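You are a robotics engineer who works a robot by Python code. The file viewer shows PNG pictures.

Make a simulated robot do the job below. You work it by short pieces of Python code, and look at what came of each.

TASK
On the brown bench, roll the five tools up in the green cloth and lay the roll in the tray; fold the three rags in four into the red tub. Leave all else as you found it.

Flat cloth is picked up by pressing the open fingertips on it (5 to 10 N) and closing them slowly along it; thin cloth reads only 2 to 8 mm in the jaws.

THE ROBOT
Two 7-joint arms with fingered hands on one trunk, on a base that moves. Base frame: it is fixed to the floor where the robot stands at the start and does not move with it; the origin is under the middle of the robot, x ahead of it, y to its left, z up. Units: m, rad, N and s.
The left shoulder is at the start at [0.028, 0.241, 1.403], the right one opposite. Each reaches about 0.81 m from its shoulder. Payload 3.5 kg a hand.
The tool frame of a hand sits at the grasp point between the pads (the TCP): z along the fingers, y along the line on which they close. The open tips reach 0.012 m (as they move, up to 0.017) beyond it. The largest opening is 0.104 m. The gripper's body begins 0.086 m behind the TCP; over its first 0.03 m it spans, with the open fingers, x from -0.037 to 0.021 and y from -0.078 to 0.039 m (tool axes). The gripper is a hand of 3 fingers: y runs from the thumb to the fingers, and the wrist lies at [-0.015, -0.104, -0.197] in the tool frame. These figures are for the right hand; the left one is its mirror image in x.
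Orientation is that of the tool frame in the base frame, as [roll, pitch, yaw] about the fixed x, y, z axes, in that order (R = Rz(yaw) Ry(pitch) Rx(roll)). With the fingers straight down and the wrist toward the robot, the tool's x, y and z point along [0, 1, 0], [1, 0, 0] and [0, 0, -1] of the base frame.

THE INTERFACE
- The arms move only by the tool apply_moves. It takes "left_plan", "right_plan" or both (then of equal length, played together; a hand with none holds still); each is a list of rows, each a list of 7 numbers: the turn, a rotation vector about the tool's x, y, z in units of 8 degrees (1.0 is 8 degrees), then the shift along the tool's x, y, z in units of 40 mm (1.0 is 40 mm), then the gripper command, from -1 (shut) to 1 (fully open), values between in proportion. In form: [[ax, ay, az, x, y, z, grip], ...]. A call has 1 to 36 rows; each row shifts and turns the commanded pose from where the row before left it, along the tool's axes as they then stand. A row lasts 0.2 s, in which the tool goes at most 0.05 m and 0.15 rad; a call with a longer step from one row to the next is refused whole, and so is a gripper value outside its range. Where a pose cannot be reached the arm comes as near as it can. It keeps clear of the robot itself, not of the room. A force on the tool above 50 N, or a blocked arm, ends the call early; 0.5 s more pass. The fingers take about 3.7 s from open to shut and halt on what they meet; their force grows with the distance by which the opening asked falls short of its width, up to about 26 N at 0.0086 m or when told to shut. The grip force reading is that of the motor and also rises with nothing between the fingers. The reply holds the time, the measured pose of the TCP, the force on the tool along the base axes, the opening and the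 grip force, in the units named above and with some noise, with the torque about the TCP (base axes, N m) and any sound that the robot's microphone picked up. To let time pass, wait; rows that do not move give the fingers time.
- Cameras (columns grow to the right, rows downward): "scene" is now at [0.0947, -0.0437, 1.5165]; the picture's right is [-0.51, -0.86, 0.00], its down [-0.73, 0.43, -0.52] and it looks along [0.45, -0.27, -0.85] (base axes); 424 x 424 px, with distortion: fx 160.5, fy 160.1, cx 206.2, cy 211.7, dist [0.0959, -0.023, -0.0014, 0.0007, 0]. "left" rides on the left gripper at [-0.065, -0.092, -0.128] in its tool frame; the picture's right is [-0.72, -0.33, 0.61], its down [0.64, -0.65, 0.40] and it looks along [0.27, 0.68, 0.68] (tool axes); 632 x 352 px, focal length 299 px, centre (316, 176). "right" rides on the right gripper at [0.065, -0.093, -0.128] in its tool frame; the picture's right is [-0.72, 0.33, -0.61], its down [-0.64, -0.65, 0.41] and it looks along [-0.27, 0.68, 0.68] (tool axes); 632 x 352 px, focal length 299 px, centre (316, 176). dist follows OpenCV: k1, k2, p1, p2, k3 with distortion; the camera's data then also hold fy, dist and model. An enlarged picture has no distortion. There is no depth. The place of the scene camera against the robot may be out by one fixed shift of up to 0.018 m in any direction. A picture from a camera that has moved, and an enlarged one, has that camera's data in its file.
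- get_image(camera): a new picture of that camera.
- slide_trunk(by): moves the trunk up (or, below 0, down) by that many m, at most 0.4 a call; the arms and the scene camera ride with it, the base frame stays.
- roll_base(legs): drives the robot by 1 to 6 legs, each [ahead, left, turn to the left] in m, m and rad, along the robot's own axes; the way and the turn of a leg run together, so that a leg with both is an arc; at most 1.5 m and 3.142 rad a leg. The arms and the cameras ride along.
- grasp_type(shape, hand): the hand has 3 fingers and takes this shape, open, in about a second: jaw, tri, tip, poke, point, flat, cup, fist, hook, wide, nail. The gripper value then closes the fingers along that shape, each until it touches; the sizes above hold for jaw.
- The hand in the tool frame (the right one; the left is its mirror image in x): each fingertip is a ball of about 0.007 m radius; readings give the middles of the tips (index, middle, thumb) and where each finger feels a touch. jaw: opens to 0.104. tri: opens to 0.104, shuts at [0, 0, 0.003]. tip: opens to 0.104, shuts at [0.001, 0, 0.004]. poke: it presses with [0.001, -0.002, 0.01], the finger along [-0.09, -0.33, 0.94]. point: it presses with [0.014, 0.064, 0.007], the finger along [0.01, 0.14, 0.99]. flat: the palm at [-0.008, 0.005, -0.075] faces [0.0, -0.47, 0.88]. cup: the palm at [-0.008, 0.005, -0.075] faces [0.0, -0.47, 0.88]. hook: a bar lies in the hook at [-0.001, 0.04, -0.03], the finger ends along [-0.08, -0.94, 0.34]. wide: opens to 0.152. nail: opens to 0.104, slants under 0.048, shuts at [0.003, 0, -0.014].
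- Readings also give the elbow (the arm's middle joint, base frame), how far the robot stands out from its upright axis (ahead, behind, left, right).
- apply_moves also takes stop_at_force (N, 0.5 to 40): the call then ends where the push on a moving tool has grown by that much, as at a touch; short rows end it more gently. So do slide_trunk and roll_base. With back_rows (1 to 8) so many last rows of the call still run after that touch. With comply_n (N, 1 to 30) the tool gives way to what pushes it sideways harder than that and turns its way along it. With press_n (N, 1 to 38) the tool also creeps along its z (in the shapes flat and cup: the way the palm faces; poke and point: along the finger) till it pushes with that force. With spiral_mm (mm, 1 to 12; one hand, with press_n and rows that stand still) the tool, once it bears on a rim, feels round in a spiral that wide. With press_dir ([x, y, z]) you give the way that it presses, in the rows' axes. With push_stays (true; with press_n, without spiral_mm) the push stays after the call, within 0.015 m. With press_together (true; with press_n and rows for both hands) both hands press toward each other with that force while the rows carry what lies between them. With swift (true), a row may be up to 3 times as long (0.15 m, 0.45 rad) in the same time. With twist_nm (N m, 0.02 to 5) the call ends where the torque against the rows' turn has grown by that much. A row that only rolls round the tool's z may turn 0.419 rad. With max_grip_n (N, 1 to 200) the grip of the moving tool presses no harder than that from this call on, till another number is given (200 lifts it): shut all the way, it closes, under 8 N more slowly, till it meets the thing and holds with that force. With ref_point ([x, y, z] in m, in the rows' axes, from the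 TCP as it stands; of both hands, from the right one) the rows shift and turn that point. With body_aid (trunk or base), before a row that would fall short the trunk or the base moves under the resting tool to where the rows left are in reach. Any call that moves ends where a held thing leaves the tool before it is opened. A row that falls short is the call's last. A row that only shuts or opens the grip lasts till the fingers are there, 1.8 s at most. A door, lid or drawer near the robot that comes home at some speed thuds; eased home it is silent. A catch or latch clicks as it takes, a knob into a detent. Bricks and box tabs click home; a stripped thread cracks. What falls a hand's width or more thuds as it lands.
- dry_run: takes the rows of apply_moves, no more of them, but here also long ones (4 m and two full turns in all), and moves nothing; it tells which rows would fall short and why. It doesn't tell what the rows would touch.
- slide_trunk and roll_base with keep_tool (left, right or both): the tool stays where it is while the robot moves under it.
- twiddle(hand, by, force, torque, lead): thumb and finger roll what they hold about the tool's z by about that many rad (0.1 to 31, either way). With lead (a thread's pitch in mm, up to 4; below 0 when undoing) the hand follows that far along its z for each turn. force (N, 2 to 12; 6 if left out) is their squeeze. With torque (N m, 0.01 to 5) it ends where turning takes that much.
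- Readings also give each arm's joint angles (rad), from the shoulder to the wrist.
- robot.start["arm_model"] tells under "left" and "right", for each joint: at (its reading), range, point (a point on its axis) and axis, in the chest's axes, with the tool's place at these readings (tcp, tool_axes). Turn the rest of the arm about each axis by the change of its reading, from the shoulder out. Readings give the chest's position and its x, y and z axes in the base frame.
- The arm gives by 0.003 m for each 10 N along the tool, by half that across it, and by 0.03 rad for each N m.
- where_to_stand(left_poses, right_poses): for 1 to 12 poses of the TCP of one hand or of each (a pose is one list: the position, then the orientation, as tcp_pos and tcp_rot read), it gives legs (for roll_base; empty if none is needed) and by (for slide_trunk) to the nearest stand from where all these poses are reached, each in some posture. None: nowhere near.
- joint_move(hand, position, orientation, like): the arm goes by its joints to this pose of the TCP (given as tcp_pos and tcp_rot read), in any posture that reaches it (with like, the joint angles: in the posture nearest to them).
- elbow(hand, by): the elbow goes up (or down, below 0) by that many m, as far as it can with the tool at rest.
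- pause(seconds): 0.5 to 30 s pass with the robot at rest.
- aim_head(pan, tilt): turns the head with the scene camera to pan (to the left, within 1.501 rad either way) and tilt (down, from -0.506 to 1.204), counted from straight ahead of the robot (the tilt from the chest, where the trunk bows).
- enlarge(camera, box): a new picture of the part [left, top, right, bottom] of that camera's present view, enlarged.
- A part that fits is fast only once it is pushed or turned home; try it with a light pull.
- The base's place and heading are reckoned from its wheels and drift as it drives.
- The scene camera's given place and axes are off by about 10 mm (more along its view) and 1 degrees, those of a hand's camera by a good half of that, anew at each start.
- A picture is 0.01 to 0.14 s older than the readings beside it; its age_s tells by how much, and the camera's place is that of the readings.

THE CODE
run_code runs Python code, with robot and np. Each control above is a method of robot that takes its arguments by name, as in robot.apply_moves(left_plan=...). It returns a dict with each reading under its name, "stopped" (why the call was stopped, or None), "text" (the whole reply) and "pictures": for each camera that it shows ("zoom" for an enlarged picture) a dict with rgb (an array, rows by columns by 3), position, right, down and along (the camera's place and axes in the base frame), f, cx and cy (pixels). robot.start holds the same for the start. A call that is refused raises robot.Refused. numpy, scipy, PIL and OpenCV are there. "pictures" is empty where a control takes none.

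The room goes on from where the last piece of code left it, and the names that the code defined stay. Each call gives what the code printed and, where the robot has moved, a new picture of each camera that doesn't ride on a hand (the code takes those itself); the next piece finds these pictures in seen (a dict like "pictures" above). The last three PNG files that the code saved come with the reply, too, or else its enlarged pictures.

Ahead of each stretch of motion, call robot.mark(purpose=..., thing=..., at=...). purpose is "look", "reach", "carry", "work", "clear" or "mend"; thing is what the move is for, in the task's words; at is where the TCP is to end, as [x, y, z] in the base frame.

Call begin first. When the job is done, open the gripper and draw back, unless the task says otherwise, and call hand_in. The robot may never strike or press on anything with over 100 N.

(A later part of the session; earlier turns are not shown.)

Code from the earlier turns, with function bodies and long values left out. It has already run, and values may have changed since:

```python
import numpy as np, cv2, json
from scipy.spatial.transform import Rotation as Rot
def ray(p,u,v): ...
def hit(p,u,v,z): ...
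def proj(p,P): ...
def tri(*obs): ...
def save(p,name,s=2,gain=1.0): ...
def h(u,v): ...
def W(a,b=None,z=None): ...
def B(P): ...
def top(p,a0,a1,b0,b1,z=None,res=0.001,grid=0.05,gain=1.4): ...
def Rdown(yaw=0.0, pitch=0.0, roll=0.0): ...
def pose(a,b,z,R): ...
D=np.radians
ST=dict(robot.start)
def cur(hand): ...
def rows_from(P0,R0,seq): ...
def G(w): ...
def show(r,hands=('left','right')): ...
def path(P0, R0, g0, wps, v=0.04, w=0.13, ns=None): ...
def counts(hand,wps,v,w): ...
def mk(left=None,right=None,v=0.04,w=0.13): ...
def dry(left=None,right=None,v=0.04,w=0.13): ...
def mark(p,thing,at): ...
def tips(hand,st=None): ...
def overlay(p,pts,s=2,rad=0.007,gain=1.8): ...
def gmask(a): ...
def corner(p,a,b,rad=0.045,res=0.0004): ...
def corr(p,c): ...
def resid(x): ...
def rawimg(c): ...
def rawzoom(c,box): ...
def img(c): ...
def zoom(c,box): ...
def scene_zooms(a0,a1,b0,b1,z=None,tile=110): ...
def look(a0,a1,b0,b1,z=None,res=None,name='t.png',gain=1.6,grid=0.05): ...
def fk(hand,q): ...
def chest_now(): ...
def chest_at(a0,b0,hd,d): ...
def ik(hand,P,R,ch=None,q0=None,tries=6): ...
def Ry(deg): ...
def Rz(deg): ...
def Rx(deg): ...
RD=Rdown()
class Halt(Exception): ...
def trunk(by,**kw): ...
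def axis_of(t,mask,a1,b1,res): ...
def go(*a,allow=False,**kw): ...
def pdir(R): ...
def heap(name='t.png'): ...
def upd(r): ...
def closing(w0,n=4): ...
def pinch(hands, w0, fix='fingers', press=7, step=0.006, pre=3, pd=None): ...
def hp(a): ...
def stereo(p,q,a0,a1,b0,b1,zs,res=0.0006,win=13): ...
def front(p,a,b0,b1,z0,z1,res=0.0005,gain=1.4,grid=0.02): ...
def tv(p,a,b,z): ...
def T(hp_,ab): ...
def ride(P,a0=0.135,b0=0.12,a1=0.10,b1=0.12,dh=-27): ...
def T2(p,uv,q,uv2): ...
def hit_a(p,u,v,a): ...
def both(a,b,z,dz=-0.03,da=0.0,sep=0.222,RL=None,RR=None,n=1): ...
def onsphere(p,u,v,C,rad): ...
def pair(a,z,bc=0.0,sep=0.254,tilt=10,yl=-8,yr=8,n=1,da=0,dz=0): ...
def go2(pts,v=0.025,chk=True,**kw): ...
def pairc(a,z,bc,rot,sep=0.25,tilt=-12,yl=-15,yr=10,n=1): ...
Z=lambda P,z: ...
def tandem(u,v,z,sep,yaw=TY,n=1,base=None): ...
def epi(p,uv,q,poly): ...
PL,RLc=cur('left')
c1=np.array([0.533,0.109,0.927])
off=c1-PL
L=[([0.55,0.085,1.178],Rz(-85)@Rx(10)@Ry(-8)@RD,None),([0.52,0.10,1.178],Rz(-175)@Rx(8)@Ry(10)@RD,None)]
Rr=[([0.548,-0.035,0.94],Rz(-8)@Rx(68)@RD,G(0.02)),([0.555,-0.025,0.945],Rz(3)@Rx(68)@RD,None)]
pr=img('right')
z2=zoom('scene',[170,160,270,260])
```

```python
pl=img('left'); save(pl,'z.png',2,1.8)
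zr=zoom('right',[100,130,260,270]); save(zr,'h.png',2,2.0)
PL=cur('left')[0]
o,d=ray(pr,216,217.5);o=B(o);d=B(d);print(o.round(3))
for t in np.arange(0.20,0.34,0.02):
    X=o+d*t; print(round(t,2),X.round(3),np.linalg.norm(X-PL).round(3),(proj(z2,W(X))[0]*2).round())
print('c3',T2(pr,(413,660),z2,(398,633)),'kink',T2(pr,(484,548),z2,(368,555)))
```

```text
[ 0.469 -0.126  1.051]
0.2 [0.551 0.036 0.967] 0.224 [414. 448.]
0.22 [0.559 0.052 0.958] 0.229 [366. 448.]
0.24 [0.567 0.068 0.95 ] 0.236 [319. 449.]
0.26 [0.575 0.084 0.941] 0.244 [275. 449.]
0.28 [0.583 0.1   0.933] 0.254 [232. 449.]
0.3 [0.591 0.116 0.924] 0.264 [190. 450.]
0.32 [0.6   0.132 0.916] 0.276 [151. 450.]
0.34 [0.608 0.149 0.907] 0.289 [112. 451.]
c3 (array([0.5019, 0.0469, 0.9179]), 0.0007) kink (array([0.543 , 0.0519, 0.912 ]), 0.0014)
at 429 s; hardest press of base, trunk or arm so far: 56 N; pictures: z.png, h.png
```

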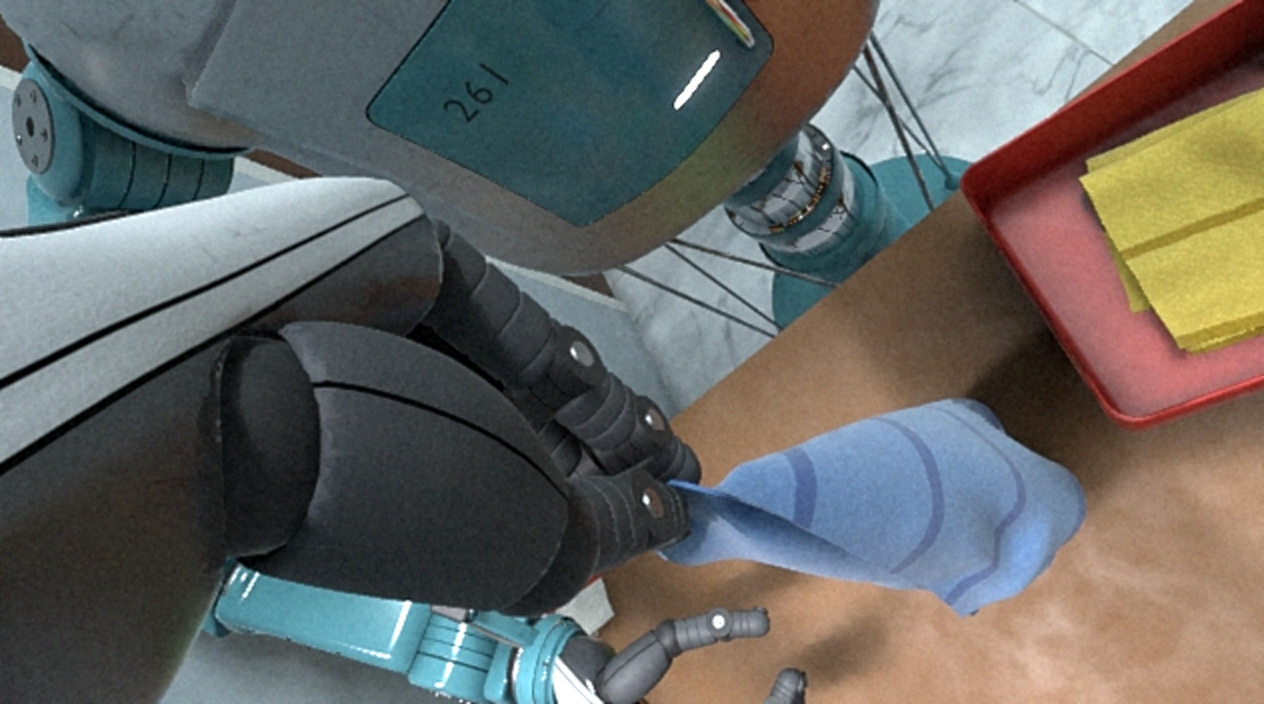

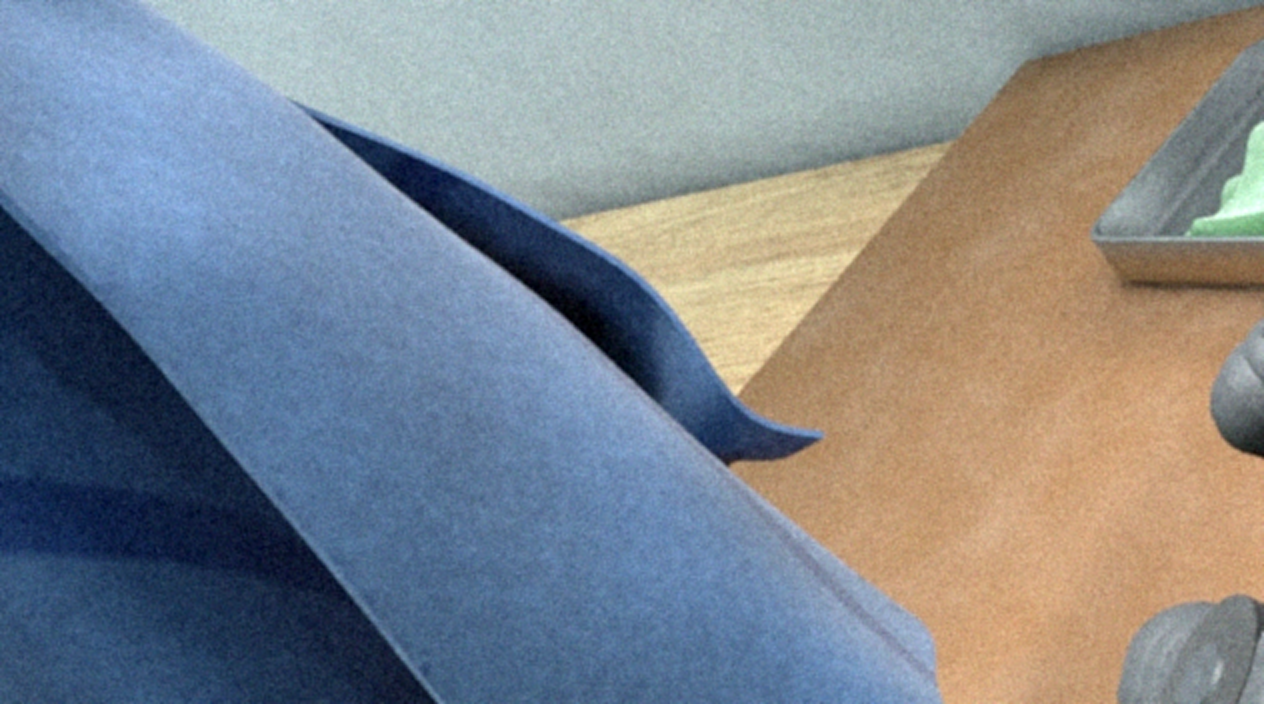

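```python
zl=zoom('left',[430,255,540,325]); save(zl,'z.png',2,1.6)
for t in np.arange(0.24,0.31,0.01):
    X=o+d*t; print(round(t,2),X.round(3),(proj(zl,W(X))[0]*2).round())
```

```text
0.24 [0.567 0.068 0.95 ] [367. 486.]
0.25 [0.571 0.076 0.945] [472. 485.]
0.26 [0.575 0.084 0.941] [580. 484.]
0.27 [0.579 0.092 0.937] [689. 483.]
0.28 [0.583 0.1   0.933] [800. 482.]
0.29 [0.587 0.108 0.928] [913. 481.]
0.3 [0.591 0.116 0.924] [1027.  480.]
0.31 [0.596 0.124 0.92 ] [1144.  479.]
at 429 s; hardest press of base, trunk or arm so far: 56 N; pictures: z.png
```

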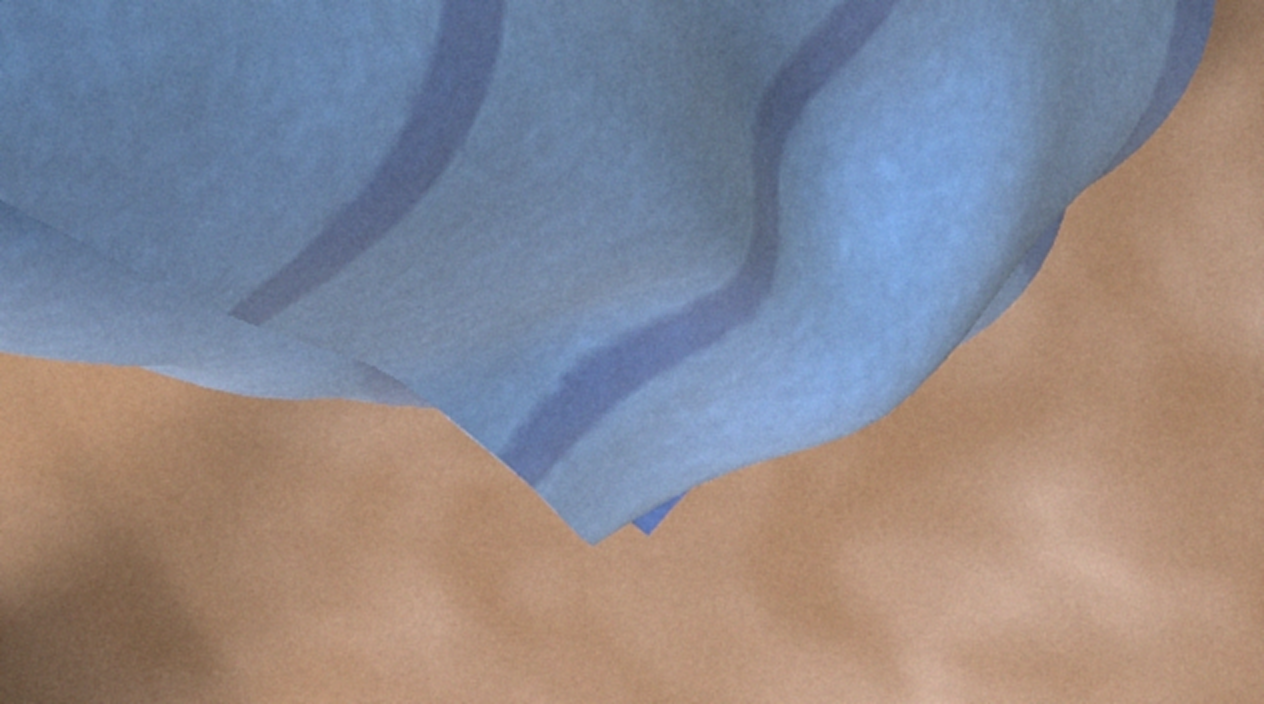

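```python
print('c1',T2(zr,(822,436),zl,(648,535)))
print('bulge',T2(zr,(630,270),zl,(594,546)))
print('stripe1',T2(zr,(400,148),zl,(520,470)))
print('stripe2',T2(zr,(400,148),zl,(245,318)))
for z in (0.93,0.94,0.95): print(z,B(hit(zl,*h(648,535),z)).round(3),B(hit(zl,*h(686,492),z)).round(3),B(hit(zl,*h(1040,250),z-0.03)).round(3))
print([ (proj(pl,t)[0]*2).round() for t in tips('right')])
```

```text
c1 (array([0.58  , 0.0869, 0.9387]), 0.0016)
bulge (array([0.5778, 0.0931, 0.9791]), 0.0015)
stripe1 (array([0.5694, 0.1011, 1.0122]), 0.002)
stripe2 (array([0.5561, 0.0865, 1.0146]), 0.0044)
0.93 [0.582 0.084 0.93 ] [0.58 0.09 0.93] [0.575 0.127 0.9  ]
0.94 [0.581 0.087 0.94 ] [0.58  0.092 0.94 ] [0.575 0.129 0.91 ]
0.95 [0.581 0.089 0.95 ] [0.579 0.095 0.95 ] [0.575 0.13  0.92 ]
[array([793., 680.]), array([794., 678.]), array([760., 621.])]
at 429 s; hardest press of base, trunk or arm so far: 56 N; pictures: none, as the robot has not moved
```

```python
RR=Rz(18)@Rx(72)@RD
Pg=np.array([0.5775,0.094,0.948])
mark('reach','blue rag',Pg)
wp=[(Pg-0.05*RR[:,2]+[0.003,0,-0.008],RR,G(0.02)),(Pg,RR,None,4)]
if dry(None,wp,v=0.03): go(None,wp,v=0.03)
zr=zoom('right',[210,160,370,320]); zl=zoom('left',[430,255,560,345])
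save(zr,'h.png',2,2.0); save(zl,'z.png',2,1.6)
```

```text
n 7 every row is in reach
right P [0.5782 0.0942 0.9477] z [-0.29  0.91 -0.31] y [ 0.95  0.31 -0.01] w 0.0194 gf 0.1 F [ 1.5  0.7 -1.9] elb [ 0.373 -0.28   1.157]
t 430.6 chest [0.1342 0.1165 1.2415]
at 431 s; hardest press of base, trunk or arm so far: 56 N; pictures: scene, h.png, z.png
```

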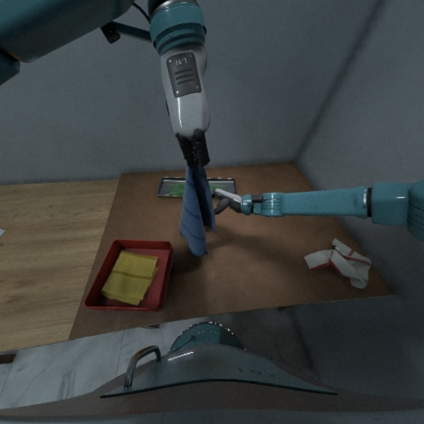

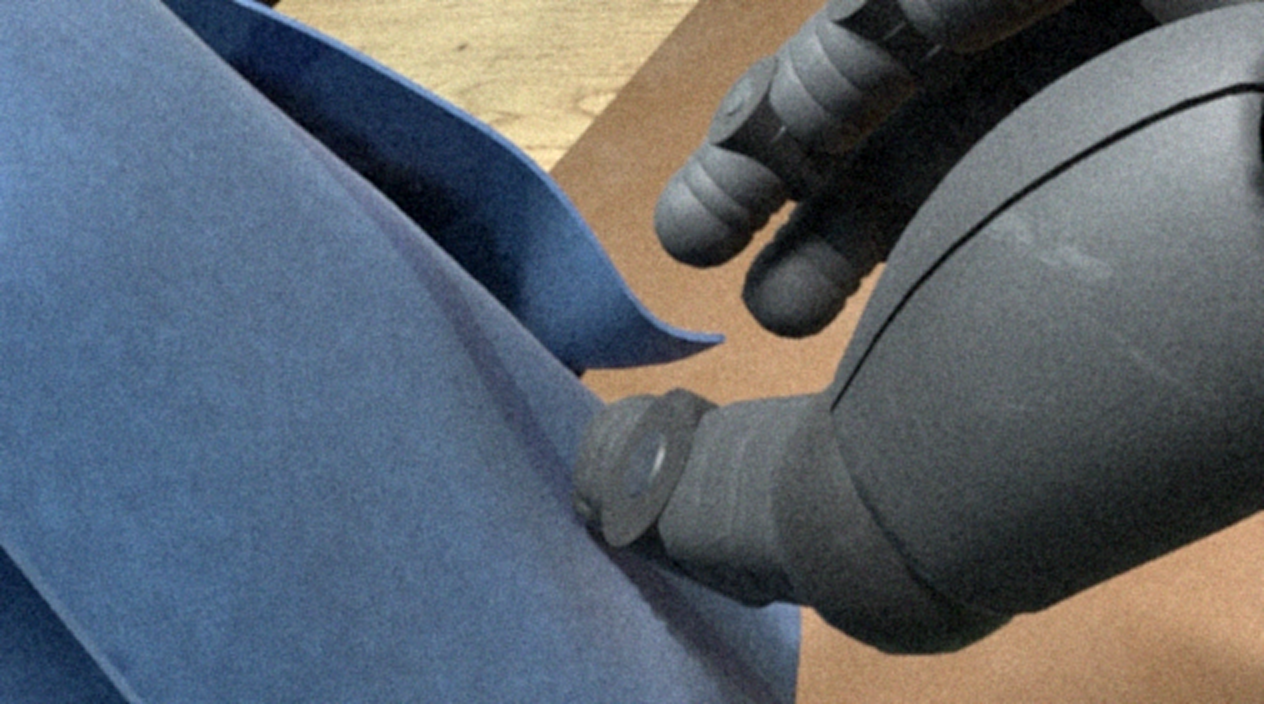

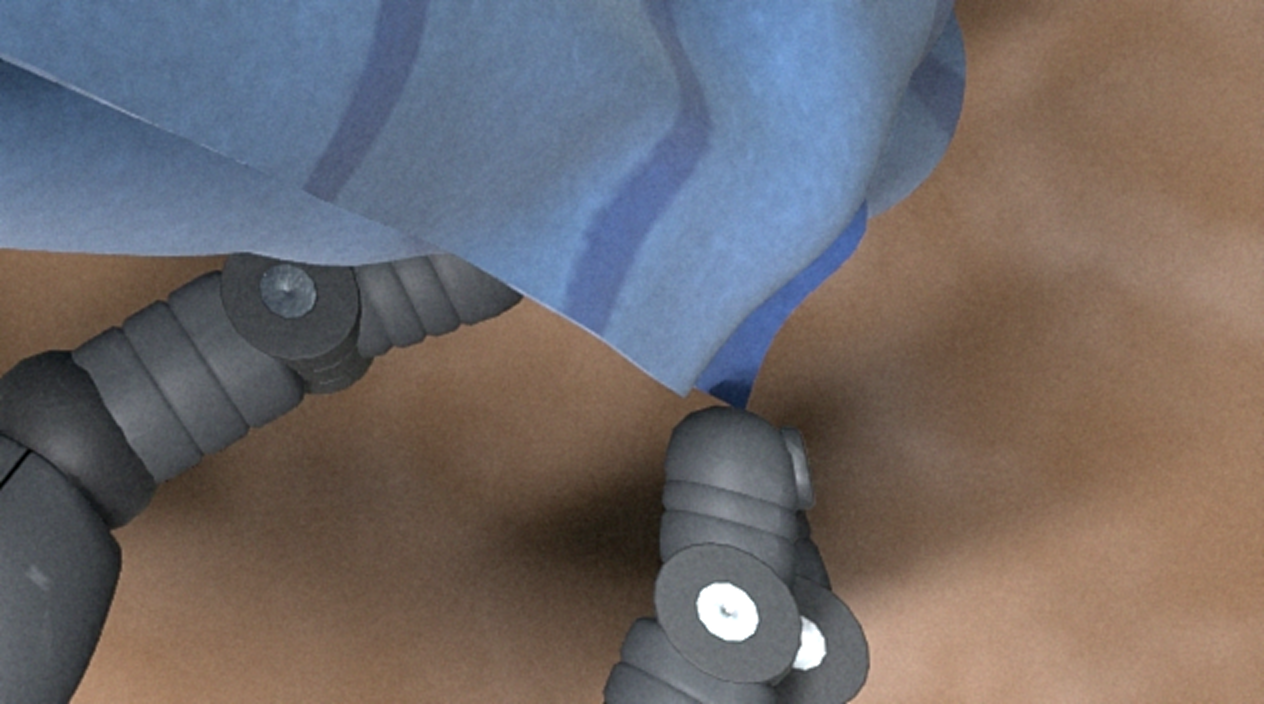

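```python
c=T2(zr,(724,339),zl,(745,408)); print(c, T2(zr,(550,178),zl,(684,396)))
P,R=cur('right'); print('in tool',(R.T@(c[0]-P)).round(4))
print([(proj(zl,t)[0]*2).round() for t in tips('right')],[(proj(zr,t)[0]*2).round() for t in tips('right')])
```

```text
(array([0.5855, 0.106 , 0.9367]), 0.0034) (array([0.581 , 0.1087, 0.9727]), 0.0025)
in tool [-0.0076  0.0107  0.0119]
[array([747., 457.]), array([725., 464.]), array([472., 241.])] [array([717., 210.]), array([806., 287.]), array([661., 460.])]
at 431 s; hardest press of base, trunk or arm so far: 56 N; pictures: none, as the robot has not moved
```

```python
Pg=P+0.017*R[:,2]+0.007*R[:,1]+[0,0,0.002]
go(None,[(P+0.004*R[:,2]+0.007*R[:,1],None,None,1),(Pg,None,None,2)],v=0.02)
zr=zoom('right',[210,160,370,320]); zl=zoom('left',[450,255,580,345])
save(zr,'h.png',2,2.0); save(zl,'z.png',2,1.6)
```

```text
right P [0.5803 0.1114 0.9442] z [-0.29  0.9  -0.31] y [ 0.95  0.31 -0.01] w 0.0194 gf 0.1 F [ 1.5  0.5 -2. ] elb [ 0.378 -0.268  1.15 ]
t 434.5 chest [0.1341 0.1163 1.2415]
at 435 s; hardest press of base, trunk or arm so far: 56 N; pictures: scene, h.png, z.png
```

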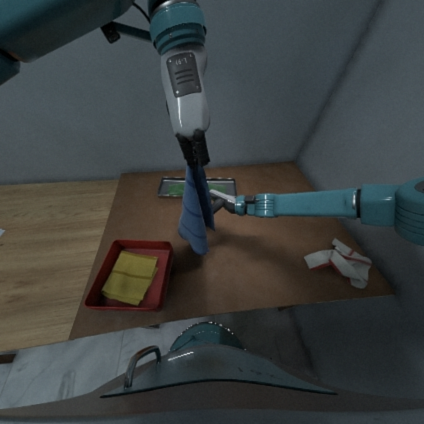

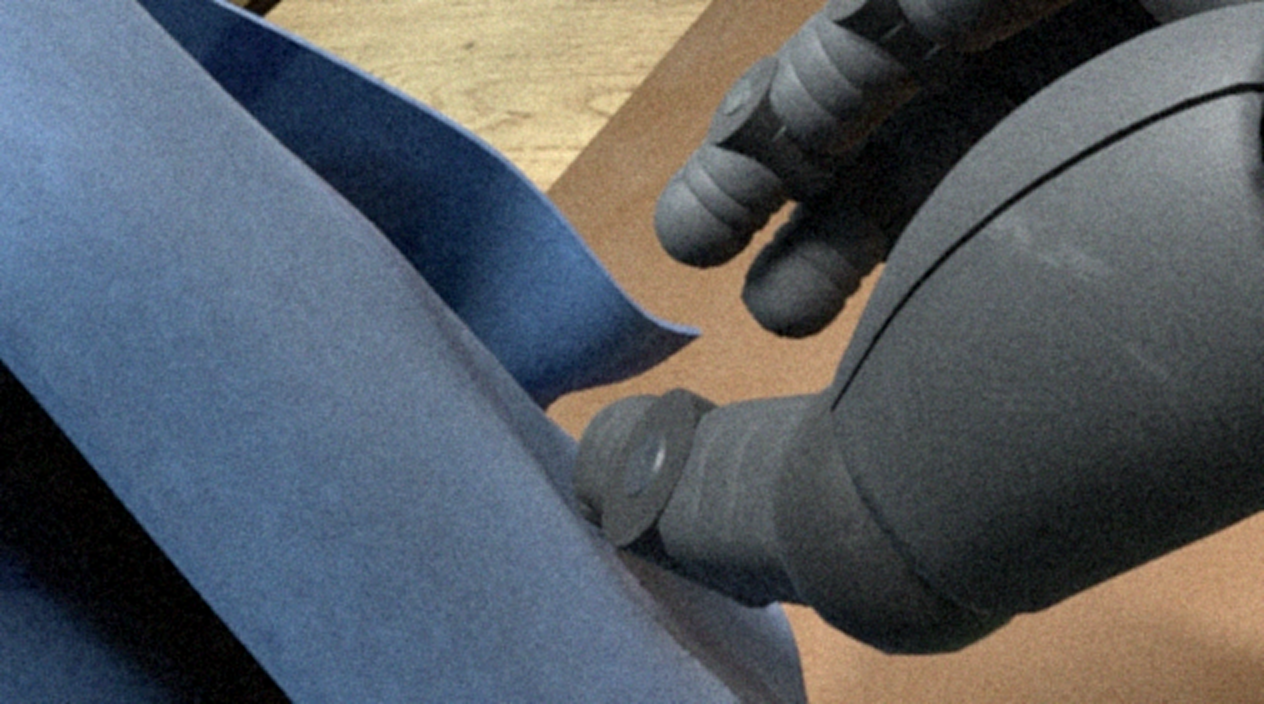

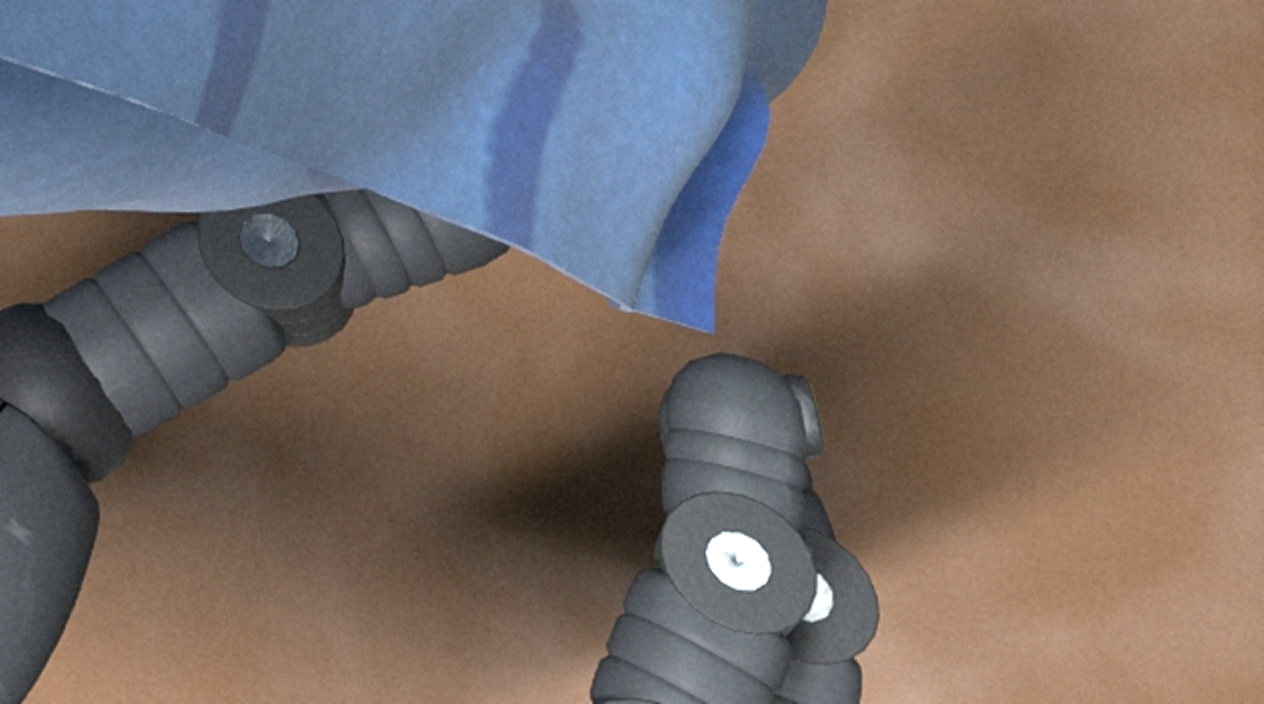

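```python
P,R=cur('right')
go(None,[(P+0.008*R[:,1],Rz(12)@R,G(0.014),3),(None,None,None,2)],v=0.02)
zr=zoom('right',[210,160,370,320]); zl=zoom('left',[450,255,580,345])
save(zr,'h.png',2,2.0); save(zl,'z.png',2,1.6)
```

```text
right P [0.5875 0.1134 0.944 ] z [-0.48  0.82 -0.31] y [ 0.87  0.5  -0.01] w 0.0144 gf 0.0 F [ 1.2  0.2 -2.4] elb [ 0.404 -0.22   1.164]
t 438.0 chest [0.1341 0.1162 1.2415]
at 439 s; hardest press of base, trunk or arm so far: 56 N; pictures: scene, h.png, z.png
```

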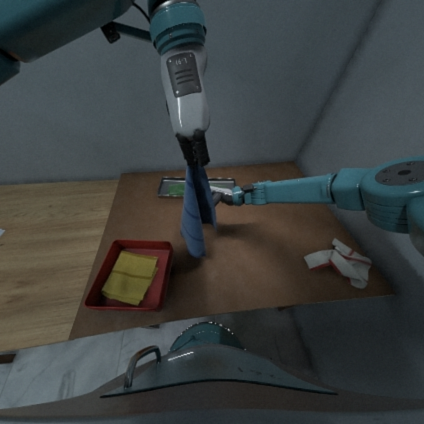

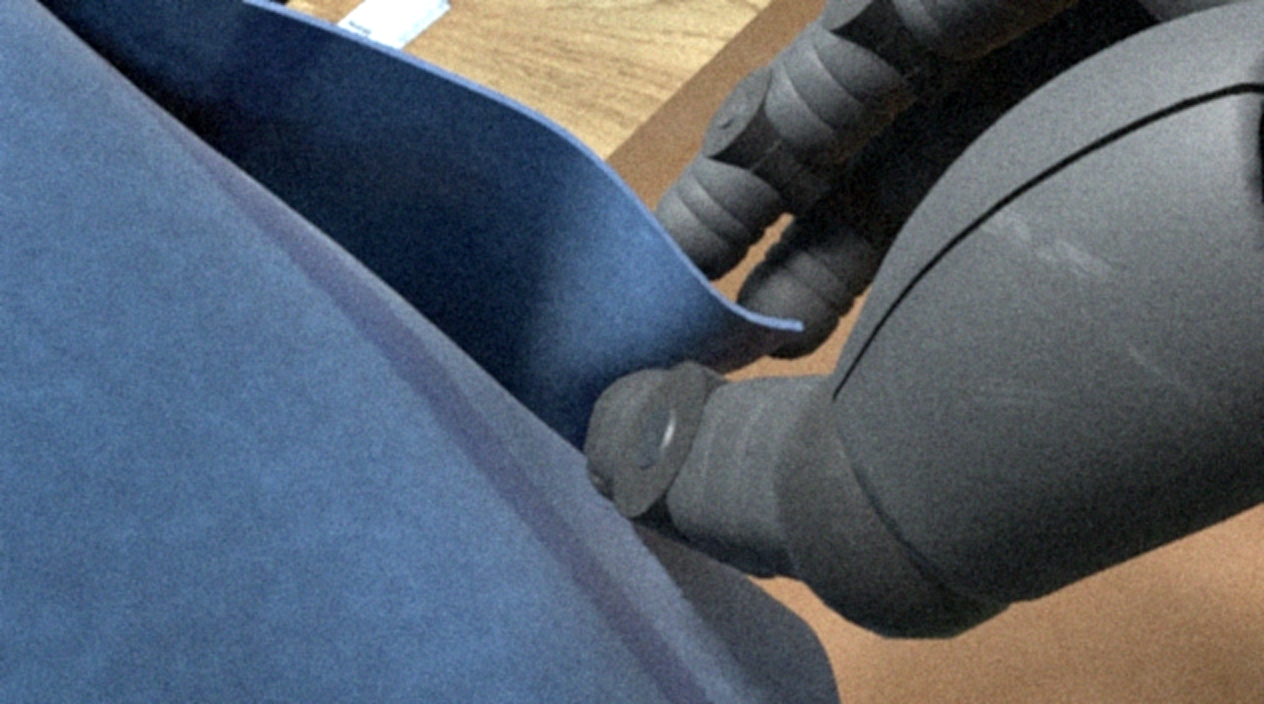

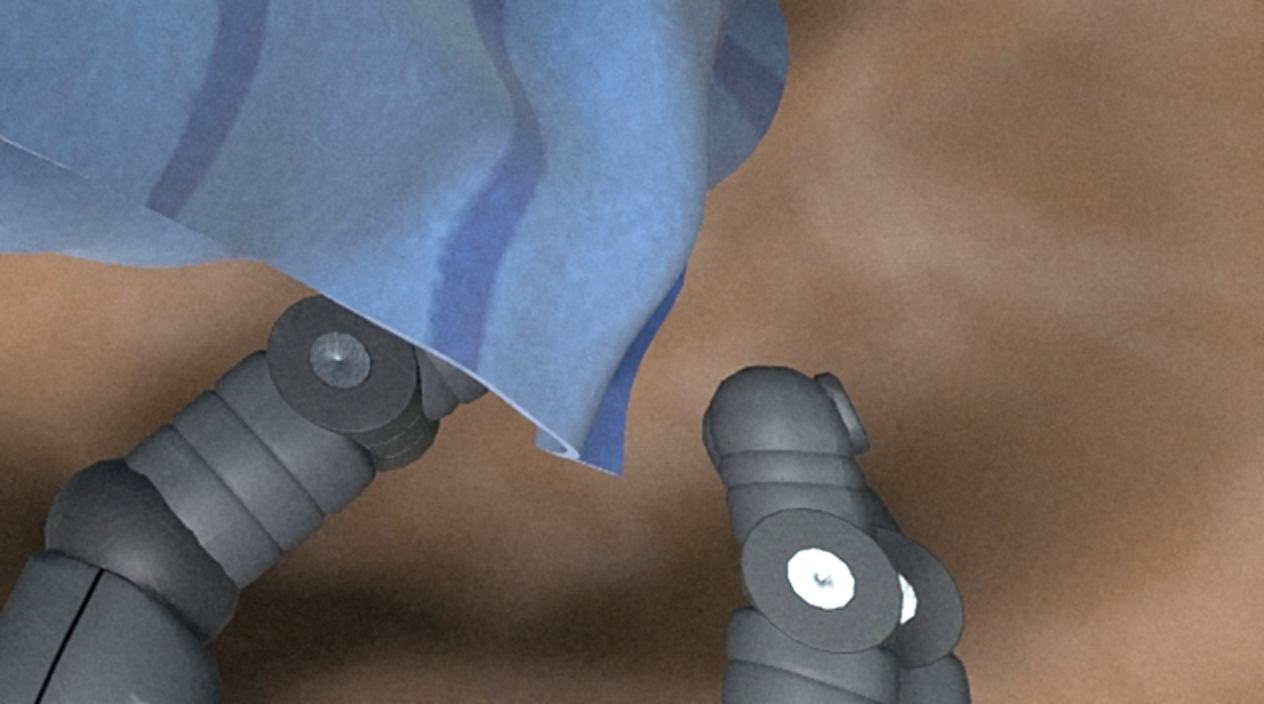

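```python
go(None,[(None,None,-1,2)],max_grip_n=200,allow=True)
print(ST['right_touch'],np.linalg.norm(cur('left')[0]-cur('right')[0]))
zr=zoom('right',[210,160,370,320]); save(zr,'t.png',1.5,2.0)
L=[([0.535,0.10,1.17],Rz(-125)@Rx(8)@Ry(3)@RD,None),([0.56,0.11,1.145],Rz(-65)@Rx(4)@Ry(-6)@RD,None),([0.59,0.125,1.10],Rz(-8)@Ry(-10)@RD,None)]
Rr=[([0.585,0.02,0.965],Rz(20)@Rx(58)@RD,None),([0.585,-0.07,1.015],Rz(12)@Rx(30)@Ry(-4)@RD,None),([0.59,-0.113,1.10],Rz(8)@Ry(-10)@RD,None)]
print([np.linalg.norm(np.array(a[0])-b[0]) for a,b in zip(L,Rr)])
mark('work','blue rag',Rr[-1][0])
if dry(L,Rr,v=0.03): go(L,Rr,v=0.03,allow=True)
pl=img('left');pr=img('right'); z2=zoom('scene',[150,120,310,280])
save(np.vstack([pl['rgb'],pr['rgb']]),'h.png',1.5,1.5); save(z2,'z.png',2,1.8)
```

```text
right P [0.5876 0.1134 0.944 ] z [-0.47  0.82 -0.31] y [ 0.87  0.5  -0.01] w 0.0 gf 26.3 F [ 1.2  0.9 -2.5] elb [ 0.404 -0.22   1.164]
t 440.5 chest [0.1341 0.1163 1.2415]
[[0.004, 0.0119, 0.0118], None, None] 0.24398006066070232
[np.float64(0.2256656819279351), np.float64(0.22343902971504334), np.float64(0.238)]
n 24 every row is in reach
left P [0.5895 0.1244 1.1006] z [ 0.18 -0.02 -0.98] y [ 0.97 -0.14  0.18] w 0.0 gf 25.5 F [-0.4 -1.1  0.6] elb [0.458 0.431 1.336]
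right P [ 0.5892 -0.1132  1.0996] z [ 0.18  0.02 -0.98] y [0.97 0.13 0.18] w 0.0 gf 26.2 F [-0.6  2.6 -0.3] elb [ 0.284 -0.339  1.386]
t 446.3 chest [0.1344 0.1164 1.2408]
at 447 s; hardest press of base, trunk or arm so far: 56 N; pictures: scene, t.png, h.png, z.png
```

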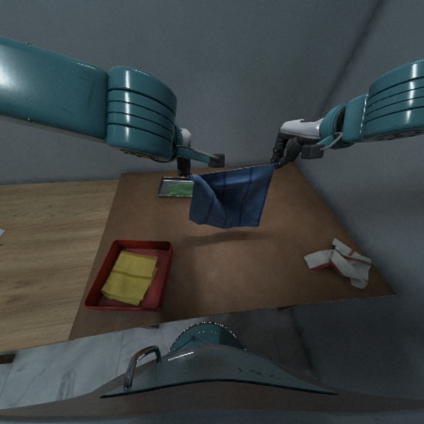

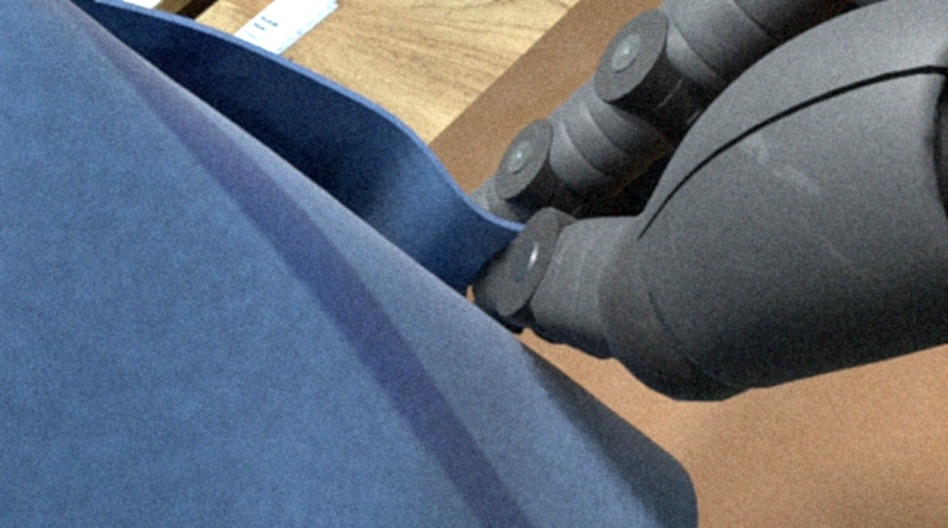

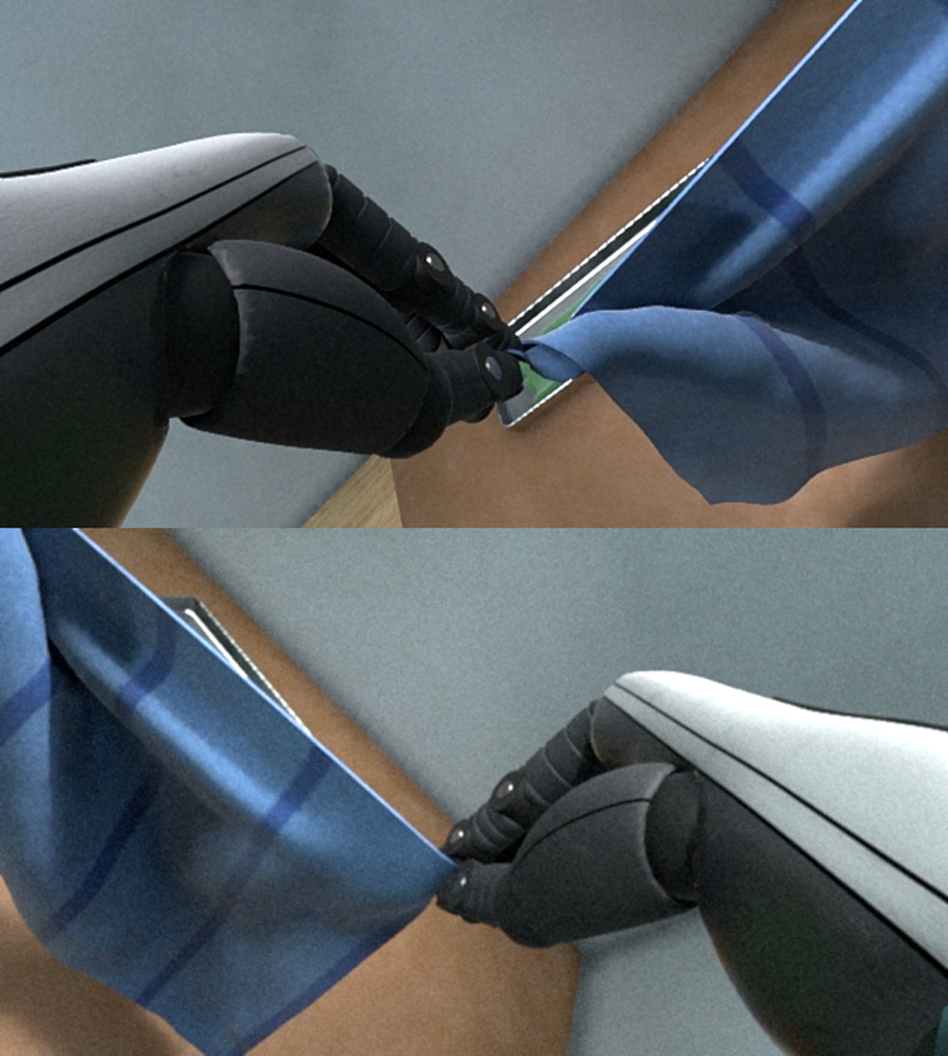

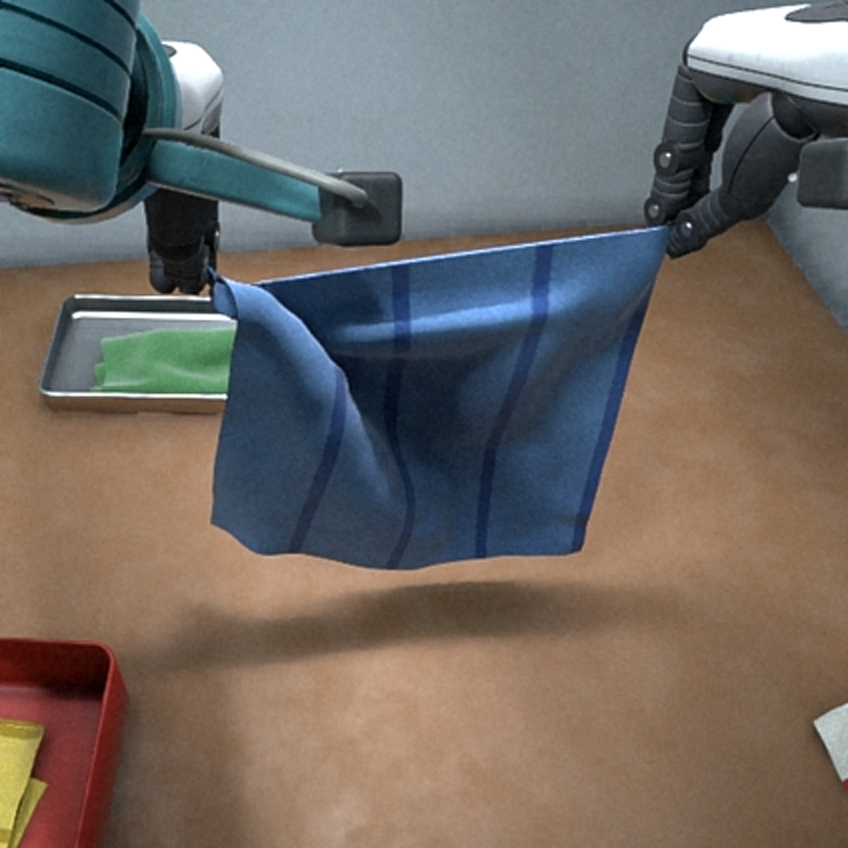

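```python
mark('mend','blue rag',[0.59,0.127,1.095])
L=[([0.59,0.126,1.097],Rz(-80)@Ry(-5)@RD,None),([0.59,0.128,1.095],Rz(-155)@Rx(0)@Ry(12)@RD,None)]
Rr=[([0.59,-0.113,1.098],None,None),([0.59,-0.113,1.095],None,None)]
if dry(L,Rr,v=0.03): go(L,Rr,v=0.03,allow=True)
pl=img('left');pr=img('right'); z2=zoom('scene',[150,120,310,280])
save(np.vstack([pl['rgb'],pr['rgb']]),'h.png',1.5,1.5); save(z2,'z.png',2,1.8)
```

```text
n 21 every row is in reach
left P [0.5885 0.1244 1.0949] z [ 0.18  0.07 -0.98] y [-0.89 -0.41 -0.19] w 0.0 gf 25.7 F [ 0.  -9.5  0.4] elb [0.481 0.36  1.283]
right P [ 0.5902 -0.11    1.0946] z [ 0.18  0.03 -0.98] y [0.97 0.13 0.18] w 0.0 gf 26.5 F [-0.8 10.1 -0.1] elb [ 0.29  -0.358  1.342]
t 452.2 chest [0.1342 0.1161 1.241 ]
at 453 s; hardest press of base, trunk or arm so far: 56 N; pictures: scene, h.png, z.png
```

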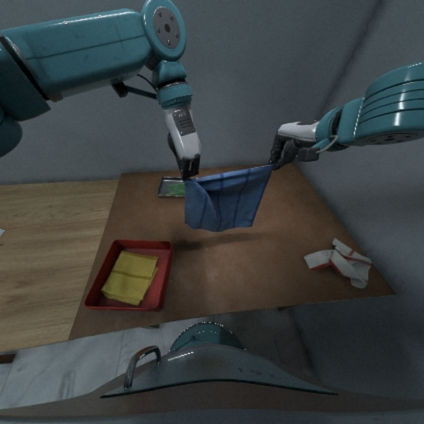

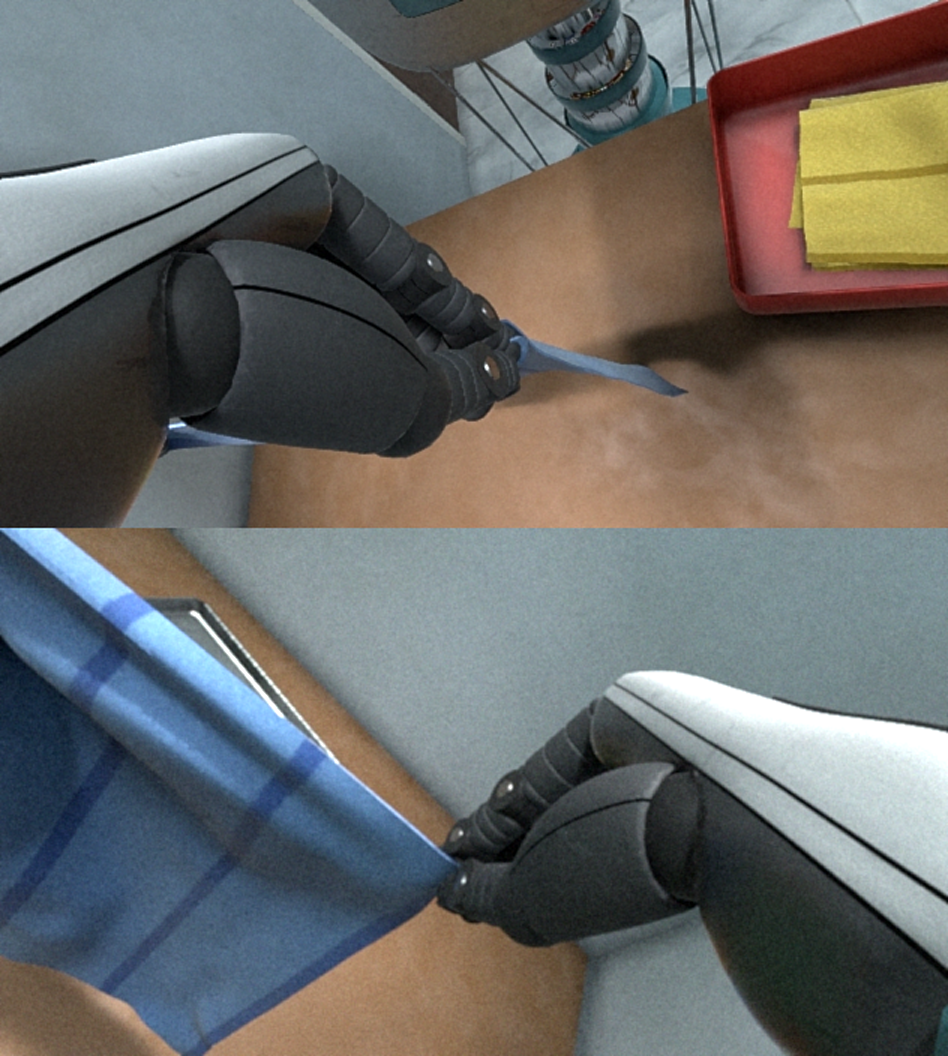

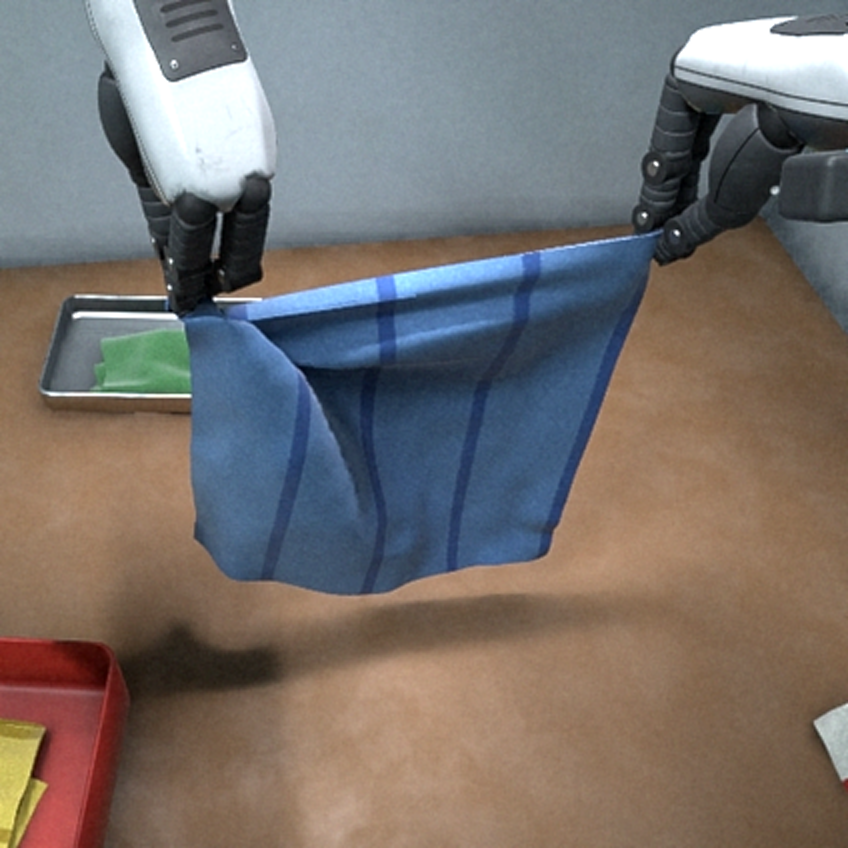

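```python
PL,RL=cur('left');PR,RR=cur('right')
go([([0.595,0.115,1.088],Rz(-160)@Ry(12)@RD,None,2)],[([0.595,-0.104,1.097],None,None,2)],allow=True)
pl=img('left');pr=img('right'); z2=zoom('scene',[160,140,300,280])
save(np.vstack([pl['rgb'],pr['rgb']]),'h.png',1.5,1.5); save(z2,'z.png',2,1.9)
```

```text
left P [0.5959 0.1189 1.0876] z [ 0.2   0.08 -0.98] y [-0.92 -0.33 -0.21] w 0.0 gf 27.0 F [-0.5 -1.9  0.2] elb [0.482 0.34  1.28 ]
right P [ 0.5957 -0.1069  1.0963] z [ 0.18  0.02 -0.98] y [0.98 0.13 0.18] w 0.0 gf 25.7 F [-0.8  2.  -0.2] elb [ 0.295 -0.353  1.344]
t 454.1 chest [0.1344 0.1161 1.241 ]
at 455 s; hardest press of base, trunk or arm so far: 56 N; pictures: scene, h.png, z.png
```

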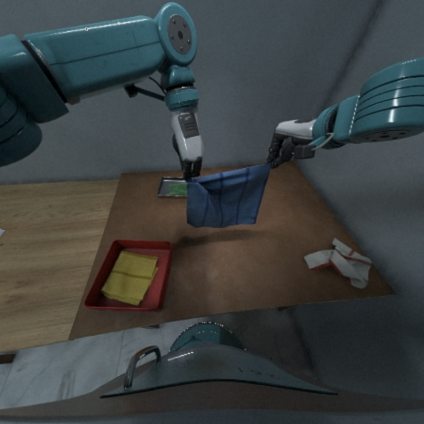

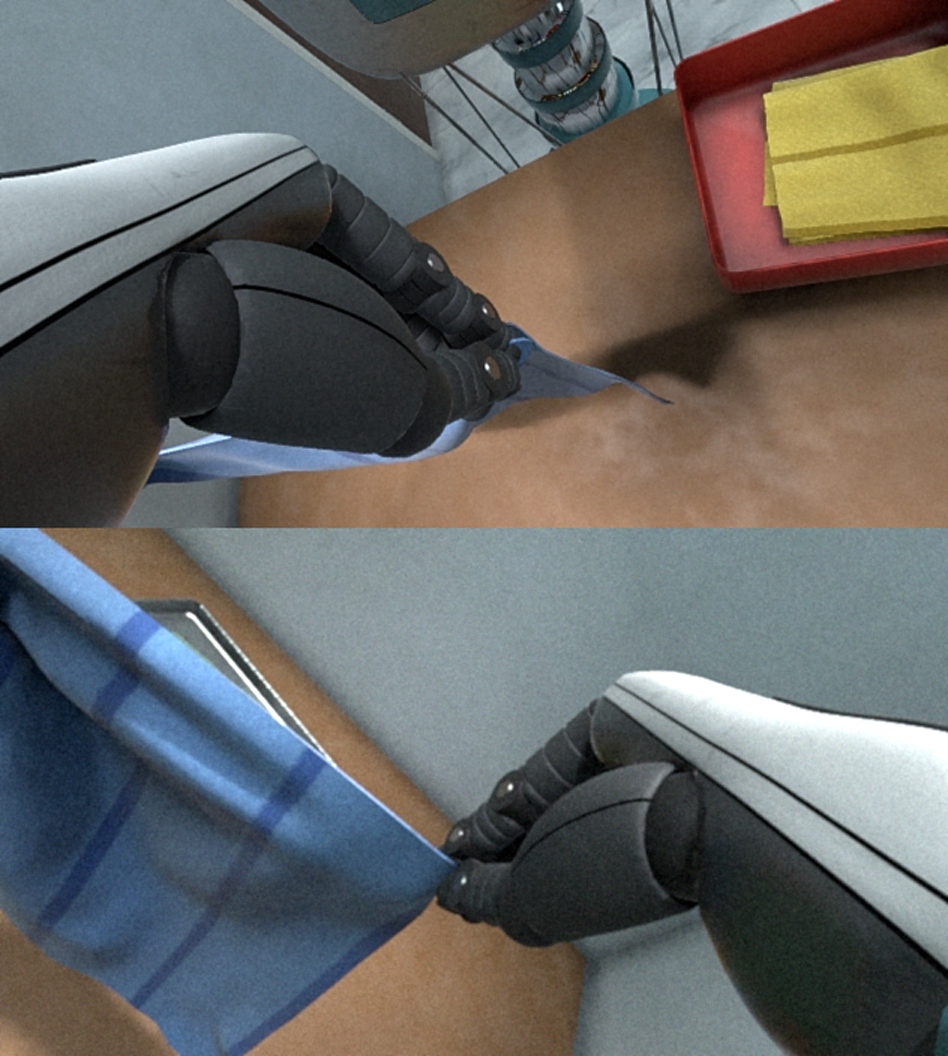

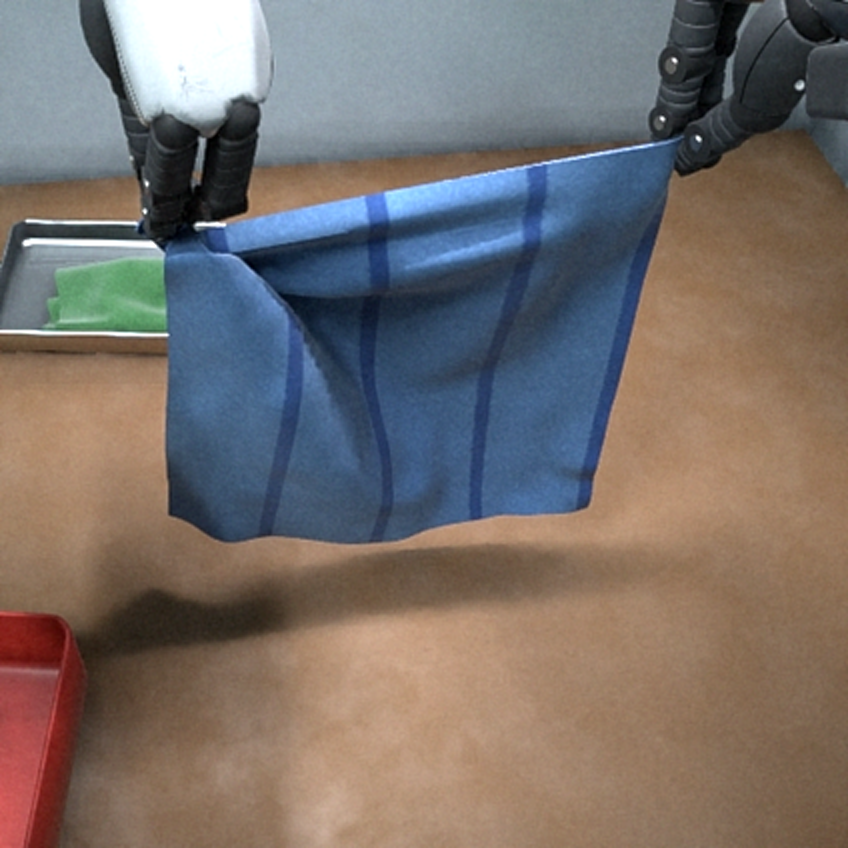

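```python
print('bl',T2(pl,(671/1.5*2,403/1.5*2),z2,(170,515)))
print('s2b',T2(pr,(42/1.5*2,(925-528)/1.5*2),z2,(378,541)),'s1b',T2(pr,(137/1.5*2,(1003-528)/1.5*2),z2,(476,519)))
for nm,uv in dict(s3b=(266,535),br=(590,507)).items(): print(nm,hit_a(z2,*h(*uv),0.595).round(3))
for nm,uv in dict(s3t=(217,238),s2t=(376,196),s1t=(537,168)).items(): print(nm,hit_a(z2,*h(*uv),0.597).round(3))
```

```text
bl (array([0.6076, 0.1354, 0.8313]), 0.0044)
s2b (array([0.5732, 0.0171, 0.8398]), 0.0078) s1b (array([ 0.5801, -0.0523,  0.8313]), 0.0013)
s3b [0.595 0.08  0.813]
br [ 0.595 -0.14   0.804]
s3t [0.597 0.099 1.066]
s2t [0.597 0.029 1.082]
s1t [ 0.597 -0.042  1.091]
at 455 s; hardest press of base, trunk or arm so far: 56 N; pictures: none, as the robot has not moved
```

```python
def pb(a,z,tl=0,tr=10,yl=-160,yr=8,bc=0.008,n=1,dz=-0.014,sep=0.219):
    return ([a,bc+sep/2,z+dz],Rz(yl)@Ry(tl)@RD,None,n),([a,bc-sep/2,z],Rz(yr)@Ry(-tr)@RD,None,n)
pts=[pb(0.622,1.085,tl=14),pb(0.60,1.055,tl=12),pb(0.555,1.035,tl=10,tr=6),pb(0.408,0.933,tl=0,tr=-12,yl=-150,yr=12)]
mark('work','blue rag',pts[-1][1][0])
go2(pts,v=0.022)
pl=img('left');pr=img('right')
save(np.vstack([pl['rgb'],pr['rgb']]),'h.png',1.5,1.5)
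ps=look(0.32,0.62,-0.18,0.20,name='t.png',gain=1.5)
```

```text
n 16 every row is in reach
left P [0.4093 0.1195 0.9183] z [ 0.01  0.01 -1.  ] y [-0.87 -0.5  -0.01] w 0.0 gf 25.9 F [ 0.  -0.3  0.3] elb [0.469 0.427 1.18 ]
right P [ 0.4077 -0.1012  0.9332] z [-0.2  -0.04 -0.98] y [ 0.96  0.21 -0.21] w 0.0 gf 25.8 F [-0.4 -0.3  0.4] elb [ 0.288 -0.38   1.256]
t 459.0 chest [0.1343 0.1165 1.2415]
t.png res 0.00038 a1 0.62 b1 0.2
at 459 s; hardest press of base, trunk or arm so far: 56 N; pictures: scene, h.png, t.png
```

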